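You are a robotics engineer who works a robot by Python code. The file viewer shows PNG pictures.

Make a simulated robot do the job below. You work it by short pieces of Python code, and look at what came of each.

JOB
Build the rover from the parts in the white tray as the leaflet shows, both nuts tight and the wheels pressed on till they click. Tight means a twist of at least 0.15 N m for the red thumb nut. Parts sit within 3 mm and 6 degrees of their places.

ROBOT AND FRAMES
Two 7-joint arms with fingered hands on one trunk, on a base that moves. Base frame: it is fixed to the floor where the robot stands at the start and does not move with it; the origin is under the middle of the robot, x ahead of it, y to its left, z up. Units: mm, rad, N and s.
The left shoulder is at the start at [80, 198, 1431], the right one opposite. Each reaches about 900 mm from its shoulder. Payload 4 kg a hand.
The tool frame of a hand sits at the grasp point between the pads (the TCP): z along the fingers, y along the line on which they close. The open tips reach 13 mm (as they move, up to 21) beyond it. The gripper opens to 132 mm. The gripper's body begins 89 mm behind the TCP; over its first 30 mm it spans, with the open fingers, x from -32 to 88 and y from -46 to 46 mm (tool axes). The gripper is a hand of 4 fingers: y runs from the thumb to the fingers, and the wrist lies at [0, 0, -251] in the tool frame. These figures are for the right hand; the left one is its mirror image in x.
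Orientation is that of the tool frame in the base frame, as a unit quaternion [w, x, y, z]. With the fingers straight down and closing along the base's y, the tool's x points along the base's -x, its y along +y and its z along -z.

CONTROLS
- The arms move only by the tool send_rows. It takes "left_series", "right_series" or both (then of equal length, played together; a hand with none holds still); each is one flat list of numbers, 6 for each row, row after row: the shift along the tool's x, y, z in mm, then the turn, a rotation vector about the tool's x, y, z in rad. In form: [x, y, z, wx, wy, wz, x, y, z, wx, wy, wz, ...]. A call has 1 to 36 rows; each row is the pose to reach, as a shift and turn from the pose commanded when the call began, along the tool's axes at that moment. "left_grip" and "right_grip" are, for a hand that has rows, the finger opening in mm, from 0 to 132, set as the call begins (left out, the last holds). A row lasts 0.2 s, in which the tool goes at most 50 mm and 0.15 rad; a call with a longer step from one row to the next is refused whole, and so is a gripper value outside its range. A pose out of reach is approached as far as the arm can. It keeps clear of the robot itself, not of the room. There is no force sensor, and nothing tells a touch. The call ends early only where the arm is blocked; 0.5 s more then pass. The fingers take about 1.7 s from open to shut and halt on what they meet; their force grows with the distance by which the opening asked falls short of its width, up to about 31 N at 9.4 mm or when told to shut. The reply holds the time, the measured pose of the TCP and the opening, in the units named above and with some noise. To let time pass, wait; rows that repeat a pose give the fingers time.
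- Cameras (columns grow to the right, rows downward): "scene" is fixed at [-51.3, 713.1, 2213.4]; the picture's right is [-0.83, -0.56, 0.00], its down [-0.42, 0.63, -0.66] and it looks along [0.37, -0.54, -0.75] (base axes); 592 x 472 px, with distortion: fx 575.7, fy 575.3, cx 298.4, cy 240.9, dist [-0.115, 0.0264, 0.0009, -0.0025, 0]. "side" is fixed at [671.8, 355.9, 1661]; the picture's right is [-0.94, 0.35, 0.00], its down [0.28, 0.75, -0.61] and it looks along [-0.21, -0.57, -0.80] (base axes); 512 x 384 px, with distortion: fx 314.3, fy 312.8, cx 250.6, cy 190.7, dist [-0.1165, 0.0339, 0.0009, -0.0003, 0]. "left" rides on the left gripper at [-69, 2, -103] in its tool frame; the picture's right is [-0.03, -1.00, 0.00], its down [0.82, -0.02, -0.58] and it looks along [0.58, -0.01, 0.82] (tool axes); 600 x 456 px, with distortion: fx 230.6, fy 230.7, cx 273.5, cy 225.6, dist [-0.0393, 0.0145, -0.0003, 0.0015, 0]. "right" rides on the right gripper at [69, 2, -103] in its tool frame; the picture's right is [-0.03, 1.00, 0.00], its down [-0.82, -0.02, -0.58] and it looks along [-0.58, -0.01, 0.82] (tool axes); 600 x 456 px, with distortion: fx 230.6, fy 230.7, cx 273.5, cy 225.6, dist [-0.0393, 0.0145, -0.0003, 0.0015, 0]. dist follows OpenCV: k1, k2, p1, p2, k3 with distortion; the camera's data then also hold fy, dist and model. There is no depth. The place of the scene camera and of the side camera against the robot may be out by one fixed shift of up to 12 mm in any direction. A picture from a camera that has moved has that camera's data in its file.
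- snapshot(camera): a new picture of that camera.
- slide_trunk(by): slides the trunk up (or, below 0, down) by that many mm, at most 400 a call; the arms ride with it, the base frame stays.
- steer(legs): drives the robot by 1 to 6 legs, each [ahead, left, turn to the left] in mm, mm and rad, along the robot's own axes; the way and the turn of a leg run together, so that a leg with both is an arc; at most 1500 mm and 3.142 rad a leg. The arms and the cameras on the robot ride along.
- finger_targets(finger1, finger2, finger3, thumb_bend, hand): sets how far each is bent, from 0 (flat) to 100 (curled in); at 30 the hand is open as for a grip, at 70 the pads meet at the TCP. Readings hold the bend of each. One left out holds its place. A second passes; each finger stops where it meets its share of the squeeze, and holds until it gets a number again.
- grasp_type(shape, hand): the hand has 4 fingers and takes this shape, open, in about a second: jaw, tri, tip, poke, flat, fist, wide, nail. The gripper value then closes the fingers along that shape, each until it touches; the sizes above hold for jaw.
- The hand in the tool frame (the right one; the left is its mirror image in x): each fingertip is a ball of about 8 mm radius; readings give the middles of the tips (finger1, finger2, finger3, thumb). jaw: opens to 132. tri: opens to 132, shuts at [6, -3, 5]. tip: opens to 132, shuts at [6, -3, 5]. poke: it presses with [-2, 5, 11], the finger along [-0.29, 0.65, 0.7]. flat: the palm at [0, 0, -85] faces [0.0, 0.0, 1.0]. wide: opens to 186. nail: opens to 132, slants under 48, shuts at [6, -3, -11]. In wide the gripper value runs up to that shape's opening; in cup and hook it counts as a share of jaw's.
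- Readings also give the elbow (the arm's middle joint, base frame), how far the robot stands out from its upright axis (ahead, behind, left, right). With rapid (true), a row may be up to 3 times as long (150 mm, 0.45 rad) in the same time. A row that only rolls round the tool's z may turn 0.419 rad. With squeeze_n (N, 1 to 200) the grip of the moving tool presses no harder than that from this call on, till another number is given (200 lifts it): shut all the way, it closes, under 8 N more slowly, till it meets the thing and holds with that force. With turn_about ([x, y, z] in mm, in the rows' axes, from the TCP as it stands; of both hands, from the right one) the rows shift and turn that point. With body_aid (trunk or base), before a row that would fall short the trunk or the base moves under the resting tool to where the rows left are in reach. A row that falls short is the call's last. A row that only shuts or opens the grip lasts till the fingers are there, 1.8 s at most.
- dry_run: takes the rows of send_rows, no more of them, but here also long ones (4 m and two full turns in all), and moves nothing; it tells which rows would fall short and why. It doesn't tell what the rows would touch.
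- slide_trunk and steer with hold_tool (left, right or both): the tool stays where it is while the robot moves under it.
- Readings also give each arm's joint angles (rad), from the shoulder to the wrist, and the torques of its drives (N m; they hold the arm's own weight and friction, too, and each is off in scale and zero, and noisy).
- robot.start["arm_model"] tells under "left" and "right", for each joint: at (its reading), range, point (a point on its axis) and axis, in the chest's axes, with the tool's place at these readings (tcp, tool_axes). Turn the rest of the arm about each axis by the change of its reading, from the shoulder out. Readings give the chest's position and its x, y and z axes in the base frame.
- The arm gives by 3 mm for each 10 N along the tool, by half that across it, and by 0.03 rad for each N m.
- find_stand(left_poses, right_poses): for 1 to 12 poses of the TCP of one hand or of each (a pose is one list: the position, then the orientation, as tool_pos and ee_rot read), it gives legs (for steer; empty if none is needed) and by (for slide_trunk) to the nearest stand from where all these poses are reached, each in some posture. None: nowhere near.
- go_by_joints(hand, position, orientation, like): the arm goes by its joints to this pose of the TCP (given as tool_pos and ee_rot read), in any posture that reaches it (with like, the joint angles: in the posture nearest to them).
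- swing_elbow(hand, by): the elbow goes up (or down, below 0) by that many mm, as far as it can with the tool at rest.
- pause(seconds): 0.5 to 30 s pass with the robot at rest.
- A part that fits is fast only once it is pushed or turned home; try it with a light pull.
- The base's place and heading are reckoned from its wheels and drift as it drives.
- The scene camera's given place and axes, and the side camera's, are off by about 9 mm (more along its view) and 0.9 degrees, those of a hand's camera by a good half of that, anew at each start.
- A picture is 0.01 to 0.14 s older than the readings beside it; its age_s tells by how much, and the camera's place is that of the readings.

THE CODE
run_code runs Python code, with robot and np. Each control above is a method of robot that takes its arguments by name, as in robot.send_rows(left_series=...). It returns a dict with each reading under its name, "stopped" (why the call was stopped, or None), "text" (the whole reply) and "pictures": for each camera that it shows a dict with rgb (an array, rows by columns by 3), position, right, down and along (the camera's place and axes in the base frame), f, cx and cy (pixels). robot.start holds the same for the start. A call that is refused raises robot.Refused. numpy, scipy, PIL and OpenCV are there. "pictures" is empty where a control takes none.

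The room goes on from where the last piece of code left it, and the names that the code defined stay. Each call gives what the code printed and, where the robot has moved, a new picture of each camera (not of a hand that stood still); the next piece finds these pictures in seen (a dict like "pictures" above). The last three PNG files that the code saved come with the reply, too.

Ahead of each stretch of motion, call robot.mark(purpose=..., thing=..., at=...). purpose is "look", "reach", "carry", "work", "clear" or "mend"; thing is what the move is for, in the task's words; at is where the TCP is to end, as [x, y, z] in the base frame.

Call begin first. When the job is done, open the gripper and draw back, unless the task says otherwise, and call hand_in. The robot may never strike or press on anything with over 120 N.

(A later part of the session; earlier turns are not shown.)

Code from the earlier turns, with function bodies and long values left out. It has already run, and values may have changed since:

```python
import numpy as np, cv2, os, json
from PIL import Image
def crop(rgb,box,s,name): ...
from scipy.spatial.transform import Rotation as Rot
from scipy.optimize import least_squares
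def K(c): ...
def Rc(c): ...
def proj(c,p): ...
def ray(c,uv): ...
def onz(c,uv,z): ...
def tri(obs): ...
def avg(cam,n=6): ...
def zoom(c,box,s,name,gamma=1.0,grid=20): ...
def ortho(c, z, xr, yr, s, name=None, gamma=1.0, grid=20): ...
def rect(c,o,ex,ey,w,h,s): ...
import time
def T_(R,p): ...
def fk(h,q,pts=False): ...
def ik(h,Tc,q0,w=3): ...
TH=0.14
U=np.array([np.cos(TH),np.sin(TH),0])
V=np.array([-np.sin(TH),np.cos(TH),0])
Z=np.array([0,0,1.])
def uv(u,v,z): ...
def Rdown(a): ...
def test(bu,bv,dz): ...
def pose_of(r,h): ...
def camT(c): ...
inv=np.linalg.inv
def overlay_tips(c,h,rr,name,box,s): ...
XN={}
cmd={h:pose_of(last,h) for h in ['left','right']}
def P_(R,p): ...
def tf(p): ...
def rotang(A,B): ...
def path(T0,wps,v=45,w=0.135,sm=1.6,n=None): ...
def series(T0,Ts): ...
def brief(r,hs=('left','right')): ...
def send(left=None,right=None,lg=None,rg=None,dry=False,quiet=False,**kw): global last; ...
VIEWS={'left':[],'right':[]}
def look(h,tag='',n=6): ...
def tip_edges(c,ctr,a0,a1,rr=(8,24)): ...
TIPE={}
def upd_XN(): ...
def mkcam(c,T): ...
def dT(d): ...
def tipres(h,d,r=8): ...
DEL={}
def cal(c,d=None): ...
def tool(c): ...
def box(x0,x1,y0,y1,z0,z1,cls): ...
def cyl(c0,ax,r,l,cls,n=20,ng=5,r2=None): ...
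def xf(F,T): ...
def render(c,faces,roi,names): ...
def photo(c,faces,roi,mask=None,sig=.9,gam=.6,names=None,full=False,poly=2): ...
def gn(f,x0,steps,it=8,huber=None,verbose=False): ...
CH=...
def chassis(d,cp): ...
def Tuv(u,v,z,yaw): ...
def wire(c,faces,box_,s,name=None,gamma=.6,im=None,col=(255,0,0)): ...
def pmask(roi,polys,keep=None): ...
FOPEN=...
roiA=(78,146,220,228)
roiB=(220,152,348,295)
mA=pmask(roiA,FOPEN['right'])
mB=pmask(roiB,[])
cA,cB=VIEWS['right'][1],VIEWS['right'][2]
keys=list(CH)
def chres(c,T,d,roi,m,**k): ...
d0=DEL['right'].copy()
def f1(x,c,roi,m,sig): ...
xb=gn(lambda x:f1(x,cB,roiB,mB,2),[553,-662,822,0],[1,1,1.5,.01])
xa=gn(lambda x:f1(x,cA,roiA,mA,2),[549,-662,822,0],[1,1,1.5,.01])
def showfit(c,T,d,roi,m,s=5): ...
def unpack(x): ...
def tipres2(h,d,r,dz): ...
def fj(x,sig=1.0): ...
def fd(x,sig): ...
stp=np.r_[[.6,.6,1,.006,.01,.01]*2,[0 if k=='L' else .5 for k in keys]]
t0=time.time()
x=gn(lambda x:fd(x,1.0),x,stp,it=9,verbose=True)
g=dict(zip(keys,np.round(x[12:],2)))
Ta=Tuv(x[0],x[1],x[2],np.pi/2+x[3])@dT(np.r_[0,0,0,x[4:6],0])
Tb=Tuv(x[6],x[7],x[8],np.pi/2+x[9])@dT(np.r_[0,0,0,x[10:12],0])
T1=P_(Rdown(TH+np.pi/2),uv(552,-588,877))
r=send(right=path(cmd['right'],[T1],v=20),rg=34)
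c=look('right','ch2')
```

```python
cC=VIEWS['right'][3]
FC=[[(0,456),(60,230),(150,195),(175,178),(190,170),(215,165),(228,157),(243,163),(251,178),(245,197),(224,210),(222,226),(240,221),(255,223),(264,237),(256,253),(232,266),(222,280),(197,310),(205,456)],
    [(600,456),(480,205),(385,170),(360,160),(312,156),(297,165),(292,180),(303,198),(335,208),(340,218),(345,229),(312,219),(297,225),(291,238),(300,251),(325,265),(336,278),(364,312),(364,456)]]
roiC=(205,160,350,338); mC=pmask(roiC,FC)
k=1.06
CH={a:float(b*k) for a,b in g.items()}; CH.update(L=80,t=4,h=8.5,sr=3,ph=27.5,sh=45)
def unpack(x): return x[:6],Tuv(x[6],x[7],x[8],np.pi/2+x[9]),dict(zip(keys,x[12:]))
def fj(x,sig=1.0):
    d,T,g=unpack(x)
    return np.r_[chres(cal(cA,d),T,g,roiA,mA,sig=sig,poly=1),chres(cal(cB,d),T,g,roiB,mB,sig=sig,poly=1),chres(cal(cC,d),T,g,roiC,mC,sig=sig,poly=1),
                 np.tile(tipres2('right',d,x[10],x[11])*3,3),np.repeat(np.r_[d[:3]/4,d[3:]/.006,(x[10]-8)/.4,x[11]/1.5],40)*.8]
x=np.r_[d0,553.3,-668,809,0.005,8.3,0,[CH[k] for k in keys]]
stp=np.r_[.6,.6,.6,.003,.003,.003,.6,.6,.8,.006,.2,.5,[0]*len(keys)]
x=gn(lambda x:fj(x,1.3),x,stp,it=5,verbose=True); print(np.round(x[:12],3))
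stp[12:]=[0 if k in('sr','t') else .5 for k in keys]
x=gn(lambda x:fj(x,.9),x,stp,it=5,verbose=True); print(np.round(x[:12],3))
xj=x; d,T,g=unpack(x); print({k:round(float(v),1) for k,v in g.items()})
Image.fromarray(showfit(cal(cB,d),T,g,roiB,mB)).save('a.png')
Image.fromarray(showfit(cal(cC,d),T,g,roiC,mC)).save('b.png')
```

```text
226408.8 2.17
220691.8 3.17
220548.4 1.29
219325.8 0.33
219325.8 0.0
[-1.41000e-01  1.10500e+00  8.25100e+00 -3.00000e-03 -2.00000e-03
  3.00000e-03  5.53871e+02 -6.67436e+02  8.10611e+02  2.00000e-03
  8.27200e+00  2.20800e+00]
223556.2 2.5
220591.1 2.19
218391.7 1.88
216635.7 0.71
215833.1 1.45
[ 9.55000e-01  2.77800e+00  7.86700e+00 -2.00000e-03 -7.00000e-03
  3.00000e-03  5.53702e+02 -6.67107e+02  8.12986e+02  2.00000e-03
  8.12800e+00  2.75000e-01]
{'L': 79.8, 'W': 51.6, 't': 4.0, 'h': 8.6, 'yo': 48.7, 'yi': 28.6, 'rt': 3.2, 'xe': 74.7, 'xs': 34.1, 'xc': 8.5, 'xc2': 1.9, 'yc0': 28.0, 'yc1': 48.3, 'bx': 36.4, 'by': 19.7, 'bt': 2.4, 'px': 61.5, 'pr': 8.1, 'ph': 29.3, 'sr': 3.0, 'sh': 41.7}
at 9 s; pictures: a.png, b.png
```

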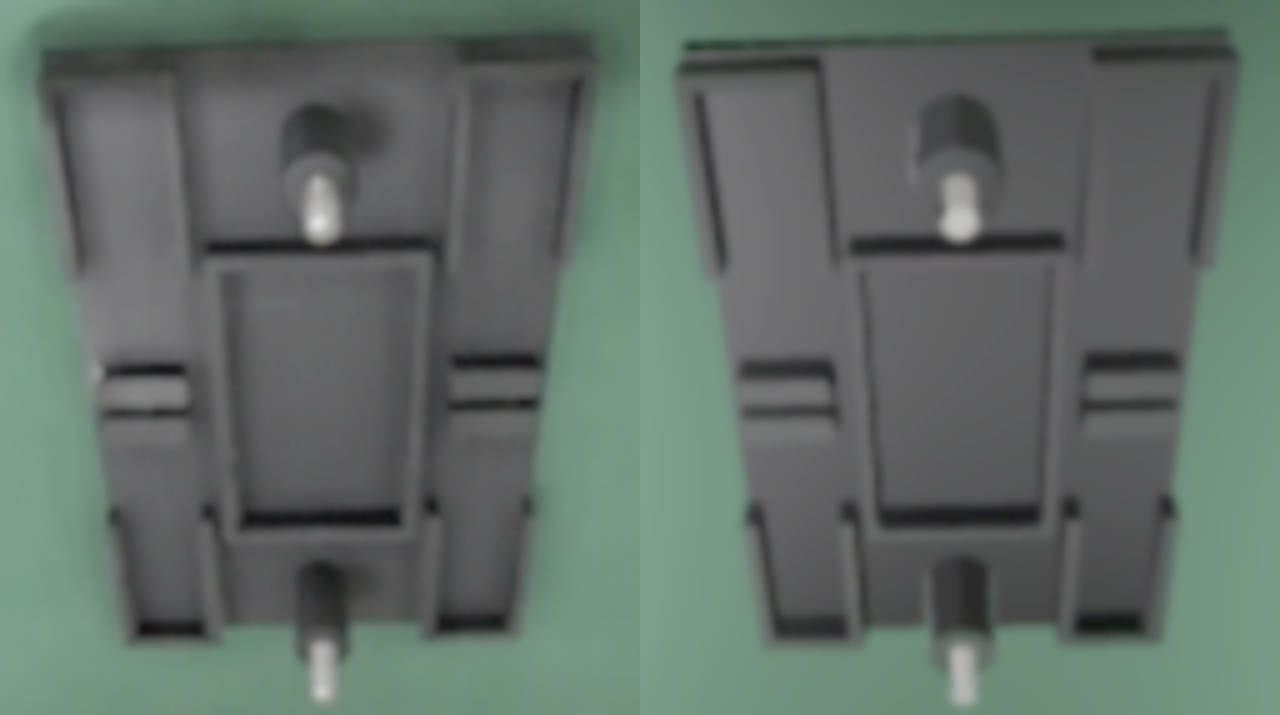

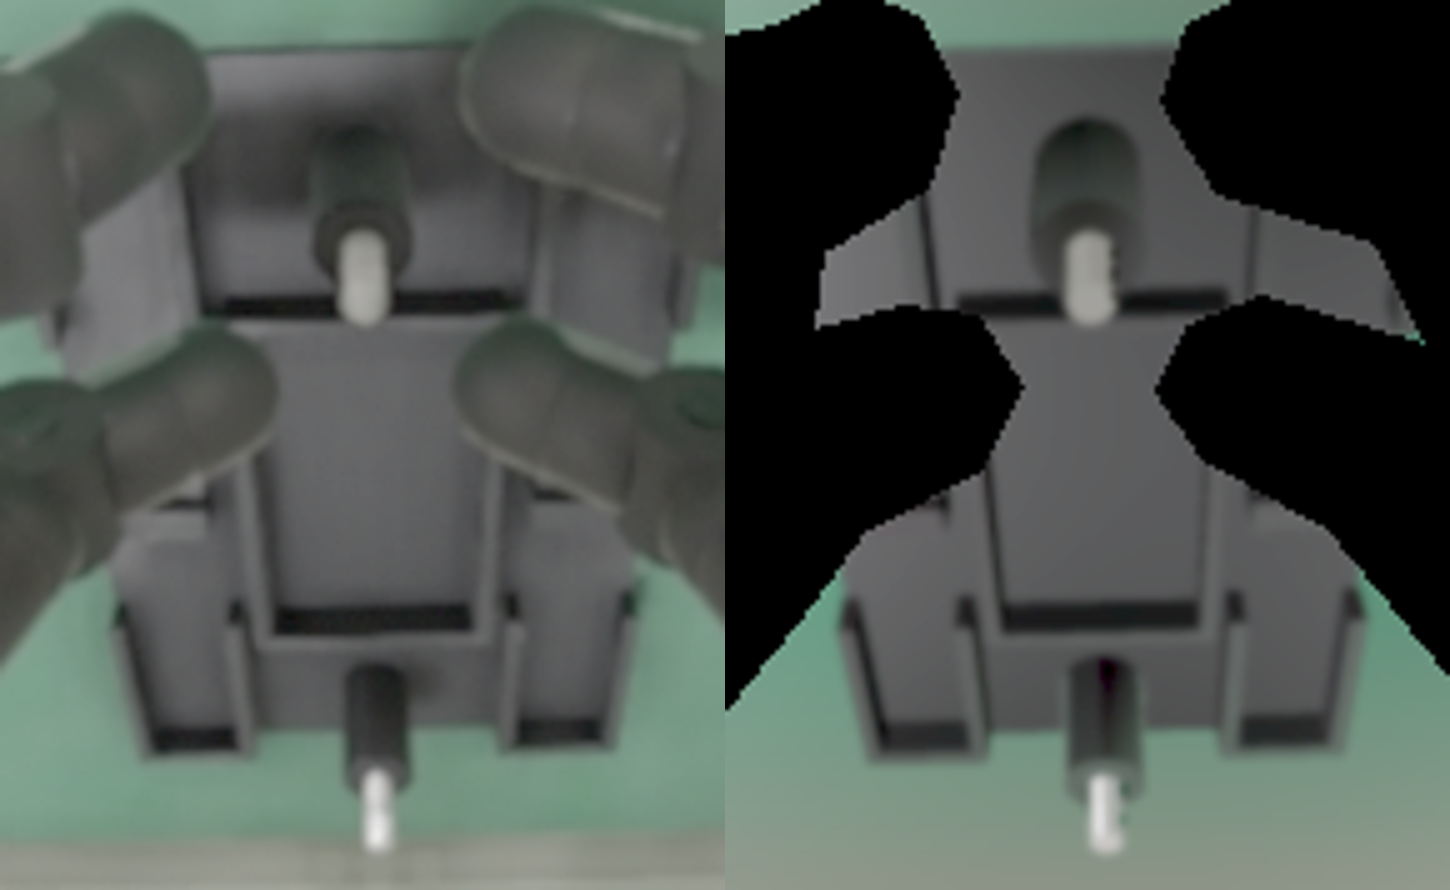

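```python
DEL['right']=np.array([0.3,2.2,7.8,-.001,-.004,.003])
A_=cal(cA)
print('mat corners',tf(onz(A_,[(402,103),(357,269),(28,115)],811)).round())
print('tray',tf(onz(A_,[(425,111),(376,270)],826)).round())
T1=P_(Rdown(TH+np.pi/2),uv(553.5,-588.5,839))
robot.mark(purpose='reach',thing='chassis',at=list(T1[:3,3]))
r=send(right=path(cmd['right'],[T1],v=18))
print(r['right_fingertips'],r['right_bend'])
c=look('right','ch3')
r=send(right=[T1],rg=0,squeeze_n=12)
print(r['right_fingertips'],r['right_bend'])
c2=look('right','ch4')
Image.fromarray(np.hstack([zoom(x,(190,130,370,350),4,None,gamma=.5,grid=10) for x in (c,c2)])).save('a.png')
```

```text
mat corners [[ 448. -331.  811.]
 [ 732. -334.  811.]
 [ 447. -798.  811.]]
tray [[ 455. -308.  826.]
 [ 720. -306.  826.]]
right uvz [ 554.  -588.6  843.9] meas-cmd [ 0.5 -0.1  4.9] [-0.003 -0.005  0.   ] open 33.7 q [0.48, 0.06, 0.29, 1.28, 2.48, 1.99, 2.0] tau [-1.02, 6.46, 5.09, 3.72, 0.12, -0.1, 0.02]
t 10.2 stopped None [] trunk [-832.0, 8.0]
[[18.3, 25.5, 4.8], [-17.7, 22.3, 4.7], [-18.3, -24.1, 5.4], [18.8, -24.6, 5.3]] [60.0, 62.0, 61.0, 59.0]
right uvz [ 551.5 -589.   839. ] meas-cmd [-2.  -0.5  0. ] [ 0.003 -0.     0.   ] open 3.6 q [0.49, 0.06, 0.29, 1.28, 2.49, 1.98, 2.0] tau [-0.62, 10.89, 8.55, 5.92, 0.13, -0.06, 0.02]
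t 11.9 stopped None [] trunk [-832.0, 8.0]
[[18.3, 4.8, 4.0], [-18.2, 10.2, 4.9], [-18.1, -13.0, 5.4], [18.8, -5.9, 4.1]] [71.0, 69.0, 67.0, 71.0]
at 12 s; pictures: scene, right, side, a.png
```

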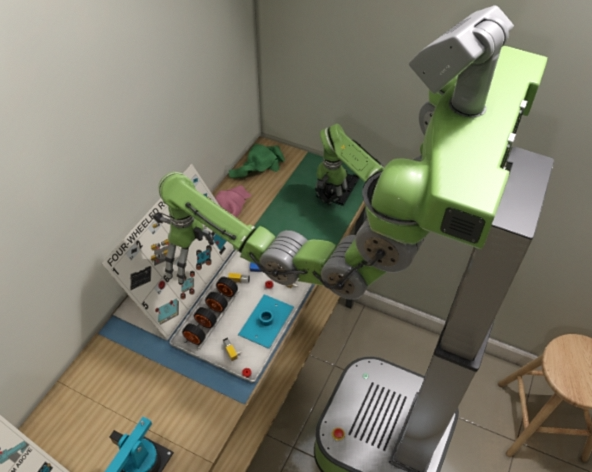

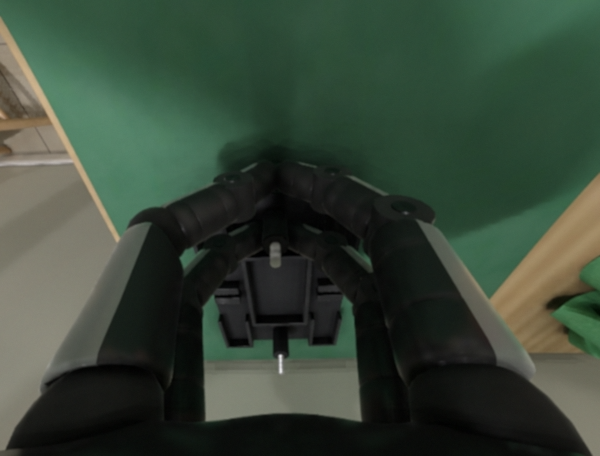

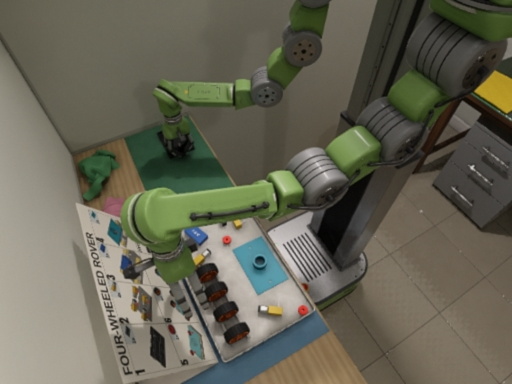

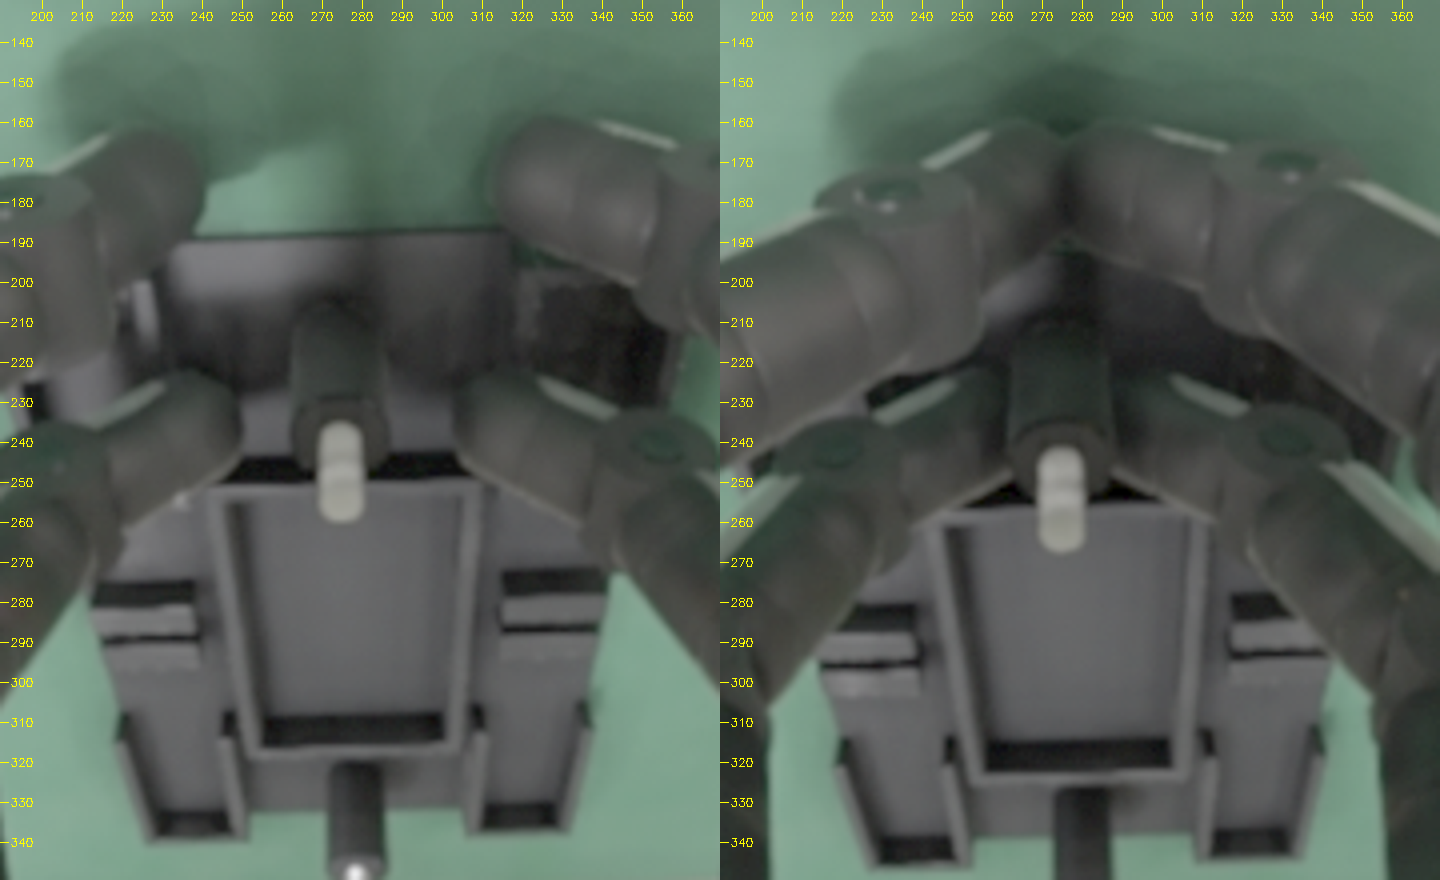

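```python
cD,cE=VIEWS['right'][4],VIEWS['right'][5]
for c in (cB,cC,cD,cE): print(np.round(tf(tool(c)[:3,3]),2),np.round(Rot.from_matrix(tool(c)[:3,:3]@cmd['right'][:3,:3].T).as_rotvec(),4))
ims=[zoom(cB,(235,215,335,300),7,None,gamma=.5,grid=10),zoom(cC,(228,255,328,340),7,None,gamma=.5,grid=10)]
Image.fromarray(np.hstack(ims)).save('a.png')
zoom(cD,(200,225,360,385),8,'b.png',gamma=.5,grid=10);
```

```text
[ 546.86 -574.98  930.43] [0.003  0.0077 0.0005]
[ 551.63 -586.34  876.98] [ 0.0033 -0.0002 -0.0012]
[ 553.83 -588.88  844.  ] [-0.0037 -0.0052  0.0005]
[ 551.7  -590.48  839.16] [ 0.0023 -0.0015  0.0006]
at 12 s; pictures: a.png, b.png
```

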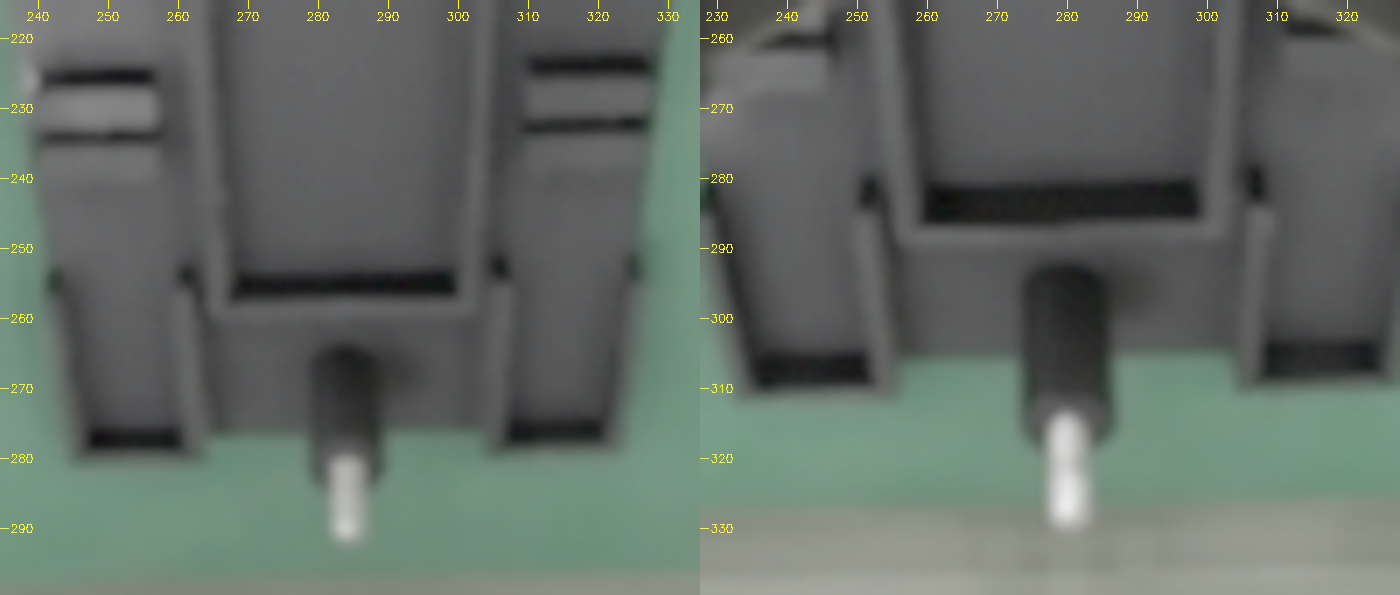

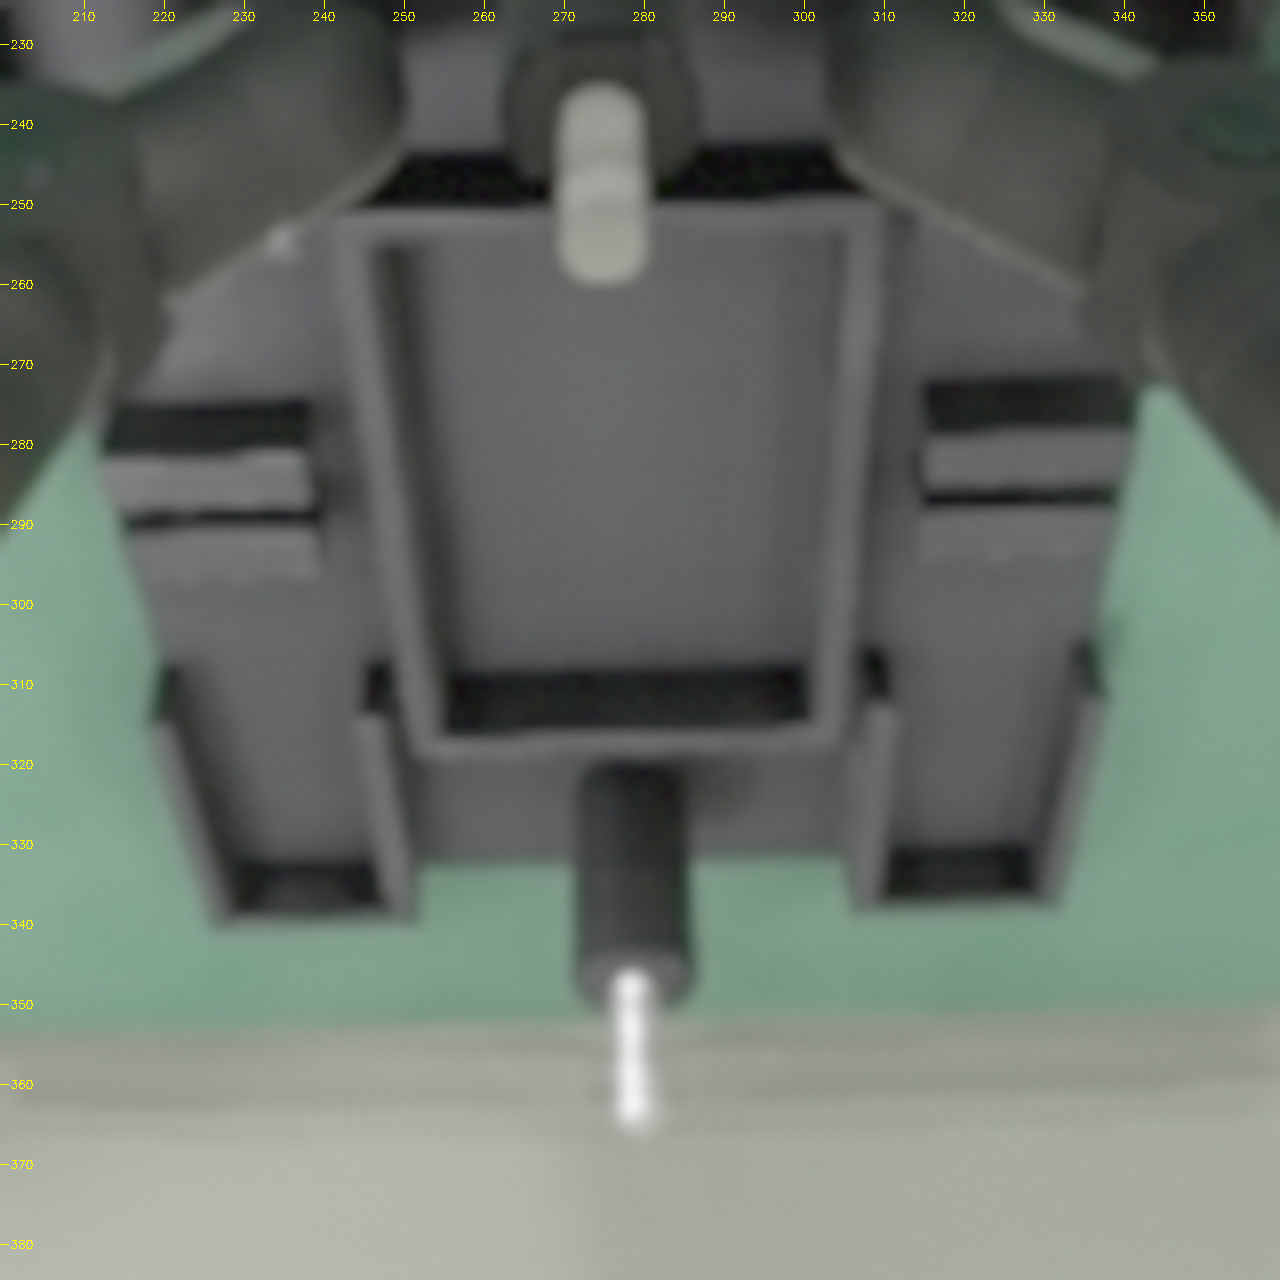

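```python
OB={'e1':{1:(91.3,169.5),2:(253.8,277.5),3:(243.7,307.5),4:(237.5,335.3)},
'e2':{2:(314,276.3),3:(316.5,305.7),4:(319.3,333.2)},
'bf':{2:(283.8,255.2),3:(279,283.3),4:(277.8,312)},
'k1':{1:(149.2,166),2:(248.6,225.6),4:(225.6,277.8)},
'k2':{1:(165.7,212.8),2:(318.5,223.9),4:(328,275.2)},
'g1':{2:(249,234.1),4:(227.3,289.4)},'g2':{2:(318.2,232.4),4:(327,286.8)},
'r1':{2:(261,253.8),3:(251.8,282),4:(246.7,310.2)},'r2':{2:(305.8,252.8),3:(306.7,281),4:(308.8,309)},
'sf':{2:(284,290.5),3:(280,328.2),4:(279,364.5)},
'sn':{1:(186.3,201.3),2:(284,196.8),3:(277.2,220.3),4:(274.8,255.5)},
'bn':{1:(178.3,190.8),2:(283.5,200.8),3:(277.8,220.4),4:(276.5,246.4)},
'tc':{1:(26,110),2:(209.5,298.5),3:(191.3,329.6)}}
def BA(h,OB,d0,tipw=1,posesig=(.3,.0007),verbose=True,extra=None):
    vs=sorted({i for o in OB.values() for i in o}); names=list(OB); VV=VIEWS[h]
    P0=np.array([tri([(cal(VV[i],d0),u) for i,u in OB[n].items()])[0] for n in names])
    def f(x):
        d=x[:6]; e=x[8:8+6*len(vs)].reshape(-1,6); P=x[8+6*len(vs):].reshape(-1,3); out=[]
        for j,i in enumerate(vs):
            cc=mkcam(VV[i],camT(VV[i])@dT(d)@dT(e[j])); idx=[k for k,n in enumerate(names) if i in OB[n]]
            out.append(((proj(cc,P[idx])-np.array([OB[names[k]][i] for k in idx]))/.4).ravel())
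        sg=np.array([[posesig[0]]*3+[posesig[1]]*3]*len(vs))
        for j,i in enumerate(vs):
            if VV[i]['tag']=='start': sg[j]=[5,5,5,.006,.006,.006]
        out+=[(e/sg).ravel(),tipw*tipres2(h,d,x[6],x[7])/.8,d[:3]/5,d[3:]/.007,[(x[6]-8)/.4,x[7]/2]]
        return np.concatenate(out)
    s=least_squares(f,np.r_[d0,8.2,0,np.zeros(6*len(vs)),P0.ravel()],loss='soft_l1',x_scale='jac')
    cov=np.linalg.inv(s.jac.T@s.jac); sd=np.sqrt(np.diag(cov)); P=s.x[8+6*len(vs):].reshape(-1,3)
    if verbose:
        print('d',np.round(s.x[:8],4).tolist(),'\nsd',np.round(sd[:8],4).tolist(),'cost',round(s.cost,1),'n',len(s.fun)-len(s.x),'cam in tool',np.round((XN[h]@dT(s.x[:6]))[:3,3],1))
        for n,p,q in zip(names,P,sd[8+6*len(vs):].reshape(-1,3)): print(' ',n,np.round(tf(p),1),np.round(q,1))
        print(np.round(s.x[8:8+6*len(vs)].reshape(-1,6),4))
    return s.x[:6],dict(zip(names,P))
d,PP=BA('right',OB,DEL['right'])
d_,PP_=BA('right',OB,DEL['right'],tipw=0)
```

```text
d [-2.0468, 2.7075, 6.2553, -0.0031, 0.0035, 0.0009, 8.3021, -0.2958] 
sd [0.5686, 1.2837, 1.7976, 0.0032, 0.0031, 0.0027, 0.4264, 1.9696] cost 23.5 n 87 cam in tool [ 63.5  -0.7 -99.6]
  e1 [ 514.8 -736.5  827.4] [0.7 1.7 2.7]
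  e2 [ 592.7 -737.9  825.7] [1.  2.5 2.9]
  bf [ 553.1 -698.1  828. ] [0.6 2.2 2.9]
  k1 [ 514.8 -655.9  826.4] [0.5 1.  2.5]
  k2 [ 591.  -655.7  825.9] [0.8 1.5 2.8]
  g1 [ 515.3 -664.3  830.4] [0.5 1.8 2.8]
  g2 [ 590.3 -663.1  830.9] [0.9 1.8 2.8]
  r1 [ 526.6 -697.   826.5] [0.5 2.1 2.9]
  r2 [ 579.4 -695.6  827.6] [0.8 2.2 2.9]
  sf [ 552.9 -723.6  859.3] [0.7 2.  2.5]
  sn [ 552.1 -603.7  858.9] [0.5 0.9 2.4]
  bn [ 553.  -625.9  826.3] [0.5 1.1 2.7]
  tc [ 443.8 -788.   820.8] [1.1 2.3 3.1]
[[ 1.543e-01  7.590e-02  6.120e-02 -1.000e-04  3.000e-04 -1.000e-04]
 [-4.541e-01  3.820e-02 -6.230e-02 -1.000e-04 -5.000e-04  1.000e-04]
 [ 3.378e-01  5.784e-01  9.410e-02 -1.000e-04  3.000e-04  1.000e-04]
 [-7.120e-02 -2.462e-01  4.580e-02  1.000e-04 -0.000e+00 -1.000e-04]]
d [-1.0995, 7.2182, 3.7545, -0.0009, -0.0006, -0.0008, 8.0, 0.0] 
sd [1.4154, 4.693, 6.3728, 0.0038, 0.0049, 0.0064, 0.4, 2.0] cost 16.9 n 87 cam in tool [  61.2    0.2 -104.2]
  e1 [ 515.1 -736.9  832.7] [1.5 1.7 7.9]
  e2 [ 592.5 -737.9  831. ] [1.7 2.6 8. ]
  bf [ 553.3 -698.2  833.6] [1.3 2.3 8. ]
  k1 [ 515.6 -655.9  832.8] [1.  1.1 7.9]
  k2 [ 590.6 -655.5  832.4] [1.4 1.6 8. ]
  g1 [ 515.9 -664.8  836.3] [1.1 1.9 8. ]
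  g2 [ 590.1 -663.5  836.5] [1.5 2.  8. ]
  r1 [ 527.  -697.2  832.2] [1.2 2.2 8. ]
  r2 [ 579.3 -695.7  833.1] [1.5 2.3 8. ]
  sf [ 553.2 -724.   864.4] [1.5 2.1 7.9]
  sn [ 552.5 -603.9  865.7] [1.1 1.  7.9]
  bn [ 553.2 -625.8  833.5] [1.  1.2 8. ]
  tc [ 444.4 -788.8  826. ] [1.8 1.9 7.9]
[[ 7.500e-03  1.300e-03  1.840e-02 -0.000e+00  1.000e-04 -0.000e+00]
 [-1.805e-01 -1.472e-01 -7.260e-02  1.000e-04 -3.000e-04  0.000e+00]
 [ 4.229e-01  4.370e-01  6.000e-02 -1.000e-04  3.000e-04  1.000e-04]
 [-1.077e-01 -1.082e-01  4.200e-03  1.000e-04 -1.000e-04 -1.000e-04]]
at 12 s; pictures: none, as the robot has not moved
```

```python
DEL['right']=d.copy()
def intool(c): return mkcam(c,XN[c['h']]@dT(DEL[c['h']]))
def onplane(c,uvp,p0,n):
    D=ray(c,uvp); t=((np.array(p0)-c['position'])@n)/(D@n); r=c['position']+D*t[:,None]; return r[0] if len(r)==1 else r
ct=intool(cD)
print(onplane(ct,[(331,170),(401,204),(361,171),(434,210),(459,176),(487,218)],[28,0,0],np.array([1.,0,0])).round(1))
print(onplane(ct,[(330,239),(347,240.5),(352,240)],[-8,0,0],np.array([1.,0,0])).round(1))
T1=P_(Rdown(TH+np.pi/2),uv(551,-380,839.5))
robot.mark(purpose='carry',thing='chassis',at=list(T1[:3,3]))
r=send(right=path(cmd['right'],[T1],v=25,sm=2.5))
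print(r['right_fingertips'],r['right_bend'])
c=look('right','ch5')
zoom(c,(0,0,600,456),2.3,'a.png',gamma=.6,grid=20);
```

```text
[[ 28.   21.5 -12.9]
 [ 28.   36.9 -40.1]
 [ 28.   32.9 -14.4]
 [ 28.   44.8 -43.8]
 [ 28.   67.5 -20.7]
 [ 28.   56.8 -48.4]]
[[ -8.   25.6 -11.7]
 [ -8.   33.5 -13.2]
 [ -8.   36.1 -12.9]]
right uvz [ 549.8 -381.   839.2] meas-cmd [-1.2 -1.  -0.3] [ 0.     0.    -0.001] open 0.1 q [-0.05, -0.1, 0.3, 1.47, 2.46, 2.04, 2.52] tau [-0.46, 8.4, 7.71, 6.04, 0.18, 0.05, -0.07]
t 14.5 stopped None [] trunk [-832.0, 8.0]
[[17.5, 4.9, 5.2], [-18.2, 3.4, 2.7], [-18.6, -5.8, 2.8], [18.1, -5.9, 5.5]] [71.0, 72.0, 71.0, 70.0]
at 15 s; pictures: scene, right, side, a.png
```

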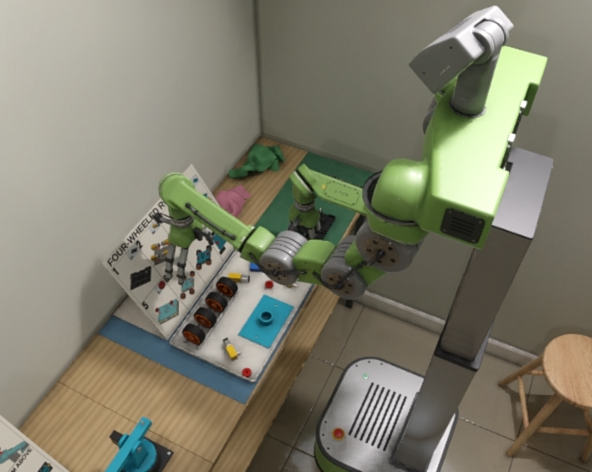

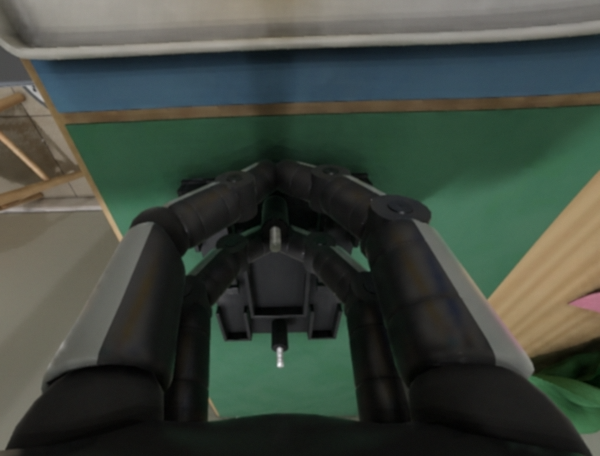

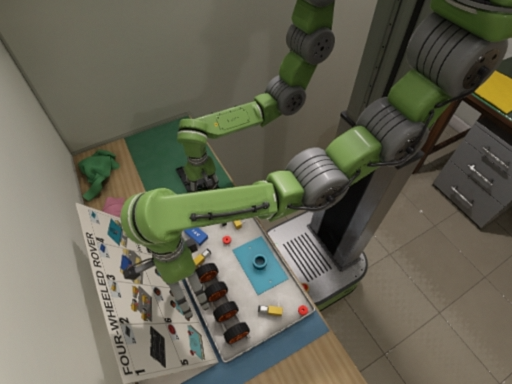

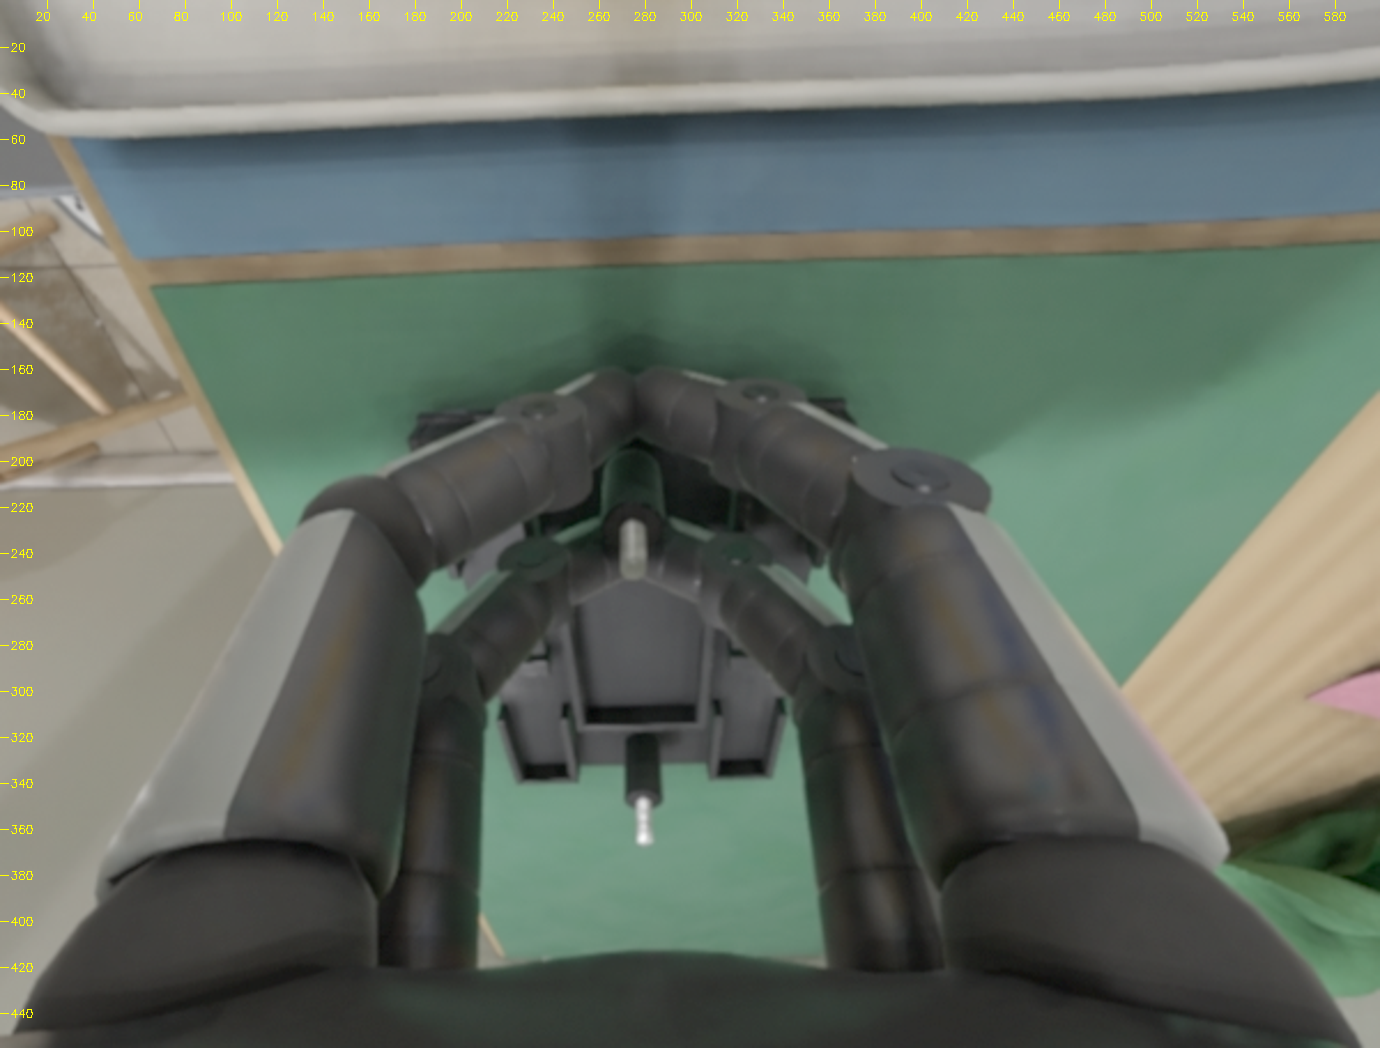

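```python
Ls=VIEWS['left'][1]; Rs=VIEWS['right'][1]
prs={'nutB':((359.3,244.1),(497.5,194.5)),'dfr':((336.4,239),(515,189.7)),'dnr':((326.8,281.2),(565.3,114.8)),'dh':((321.1,262.3),(551.7,155.8)),'m4a':((366.4,267.8),(503.7,167)),'m4b':((365.1,275.2),(511.8,152.8))}
def fL(x):
    out=[]
    for a,b in prs.values():
        p,e=tri([(cal(Ls,x[:6]),a),(cal(Rs),b)]); 
        out+=list((proj(cal(Ls,x[:6]),p)[0]-a)/.6)+list((proj(cal(Rs),p)[0]-b)/.6)
    return np.r_[out,tipres2('left',x[:6],8.3,x[6])/.8,x[:3]/5,x[3:6]/.007,x[6]/1]
s=least_squares(fL,np.r_[DEL['left'],0],loss='soft_l1'); print(np.round(s.x,4),s.cost,np.round((XN['left']@dT(s.x[:6]))[:3,3],1))
DEL['left']=s.x[:6]
for n,(a,b) in prs.items():
    p,e=tri([(cal(Ls),a),(cal(Rs),b)]); print(n,tf(p).round(1),e)
def orthouv(c,z,ur,vr,s,name=None,gamma=1.0,grid=20):
    us=np.arange(ur[1],ur[0],-1/s); vs=np.arange(vr[1],vr[0],-1/s); A,B=np.meshgrid(us,vs,indexing='ij')
    px=proj(c,A.reshape(-1,1)*U+B.reshape(-1,1)*V+z*Z).astype(np.float32).reshape(*A.shape,2)
    rgb=(255*(c['rgb']/255.)**gamma).astype(np.uint8); im=cv2.remap(rgb,px[...,0],px[...,1],cv2.INTER_CUBIC)
    for x in range(int(np.ceil(ur[0]/grid)*grid),int(ur[1]),grid):
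        r=int((ur[1]-x)*s); cv2.line(im,(0,r),(8,r),(255,0,255),1); cv2.putText(im,str(x),(10,r+4),0,.38,(255,0,255),1)
    for y in range(int(np.ceil(vr[0]/grid)*grid),int(vr[1]),grid):
        r=int((vr[1]-y)*s); cv2.line(im,(r,0),(r,8),(255,0,255),1); cv2.putText(im,str(y),(r-14,20),0,.38,(255,0,255),1)
    if name: Image.fromarray(im).save(name)
    return im
orthouv(cal(Ls),844,(430,750),(-330,150),3,'a.png')
orthouv(cal(VIEWS['right'][0]),844,(430,750),(-330,150),3,'b.png');
```

```text
[-1.1358e+00 -6.2394e+00  5.9408e+00  1.6000e-03 -3.2000e-03 -1.3000e-03
 -3.5260e-01] 13.722278452663376 [-70.9   2.6 -94.6]
nutB [ 562.2 -173.4  838.8] [array([-0.1,  0.1]), array([-0.3,  0.1])]
dfr [ 561.6 -139.2  826.9] [array([-0.3,  0.4]), array([-0.7,  0.3])]
dnr [ 462.3 -140.   828.1] [array([ 0. , -0.1]), array([ 0.2, -0.1])]
dh [ 511.4 -121.9  828.7] [array([ 0., -0.]), array([ 0.1, -0. ])]
m4a [ 518.1 -194.5  846.3] [array([ 0.2, -0.2]), array([ 0.4, -0.2])]
m4b [ 500.1 -196.3  847. ] [array([-0.1,  0.1]), array([-0.4,  0.2])]
at 15 s; pictures: a.png, b.png
```

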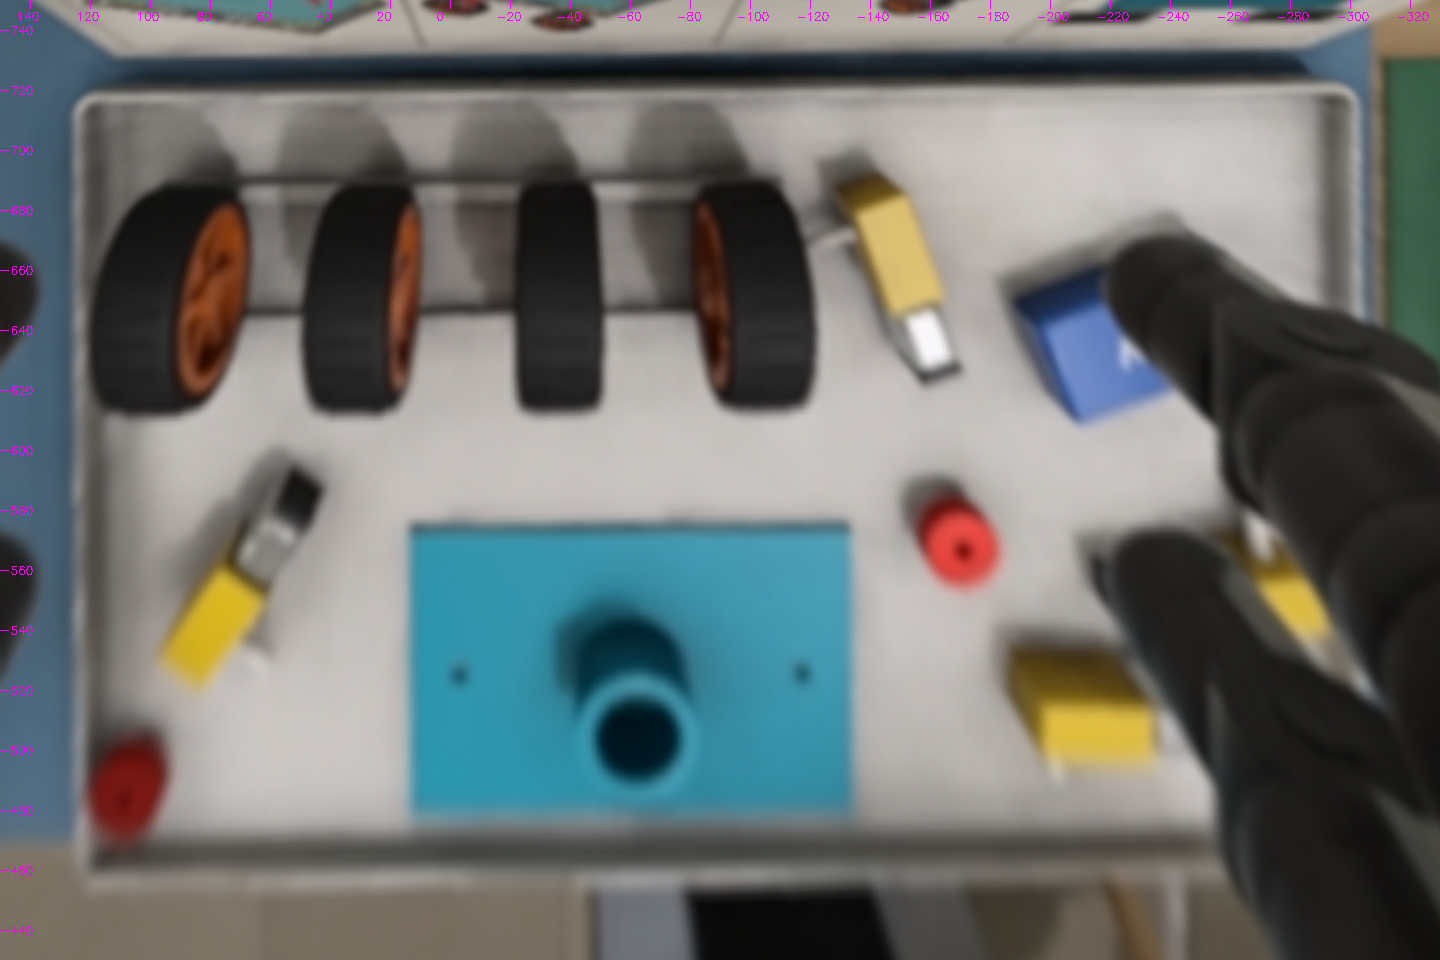

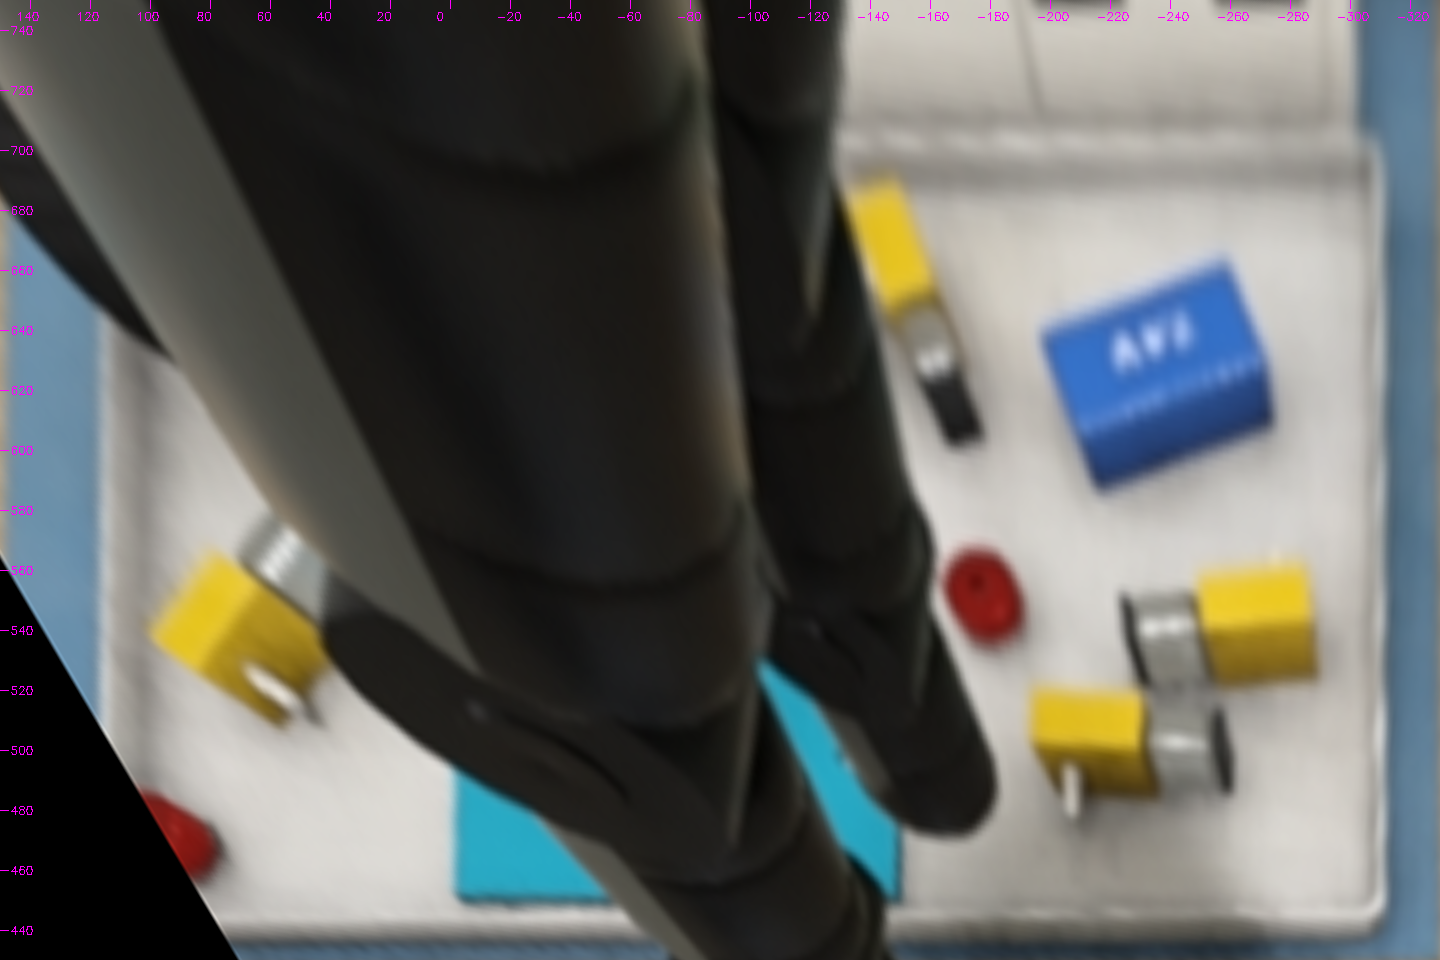

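```python
def D_(a,u,v,z): return P_(Rdown(TH+np.radians(a)),uv(u,v,z))
def up(T,dz): T=T.copy(); T[2,3]+=dz; return T
robot.mark(purpose='clear',thing='chassis',at=list(cmd['right'][:3,3]+[0,0,45]))
T0=cmd['right']
r=send(right=[T0]+path(T0,[up(T0,42)],v=16),rg=18)
T1=D_(267,509,-206,905)
robot.mark(purpose='reach',thing='motor',at=list(uv(509,-206,846)))
rows=path(cmd['right'],[D_(180,535,-295,915),T1],w=.145)
r=send(right=rows,rg=75)
c=look('right','m4a'); print(r['right_fingertips'],r['right_bend'])
zoom(c,(100,20,460,300),4,'a.png',gamma=.8,grid=10);
```

```text
right uvz [ 550.2 -381.   882.2] meas-cmd [-0.8 -1.   0.7] [ 0.001 -0.002  0.   ] open 16.8 q [-0.05, -0.15, 0.39, 1.53, 2.35, 2.22, 2.4] tau [-0.69, 8.55, 8.11, 5.75, -0.11, 0.02, -0.05]
t 16.7 stopped None [] trunk [-832.0, 8.0]
right uvz [ 507.7 -206.8  906. ] meas-cmd [-1.3 -0.8  1. ] [ 0.     0.003 -0.001] open 75.8 q [-0.55, -0.26, 0.73, 1.31, 2.35, 2.22, -0.19] tau [-1.0, 8.22, 9.08, 5.77, -0.15, -0.03, -0.04]
t 21.9 stopped None [] trunk [-832.0, 8.0]
[[17.1, 44.9, 6.8], [-18.0, 46.8, 5.4], [-18.2, -44.9, 5.6], [18.3, -46.3, 6.7]] [47.0, 47.0, 47.0, 48.0]
at 22 s; pictures: scene, right, side, a.png
```

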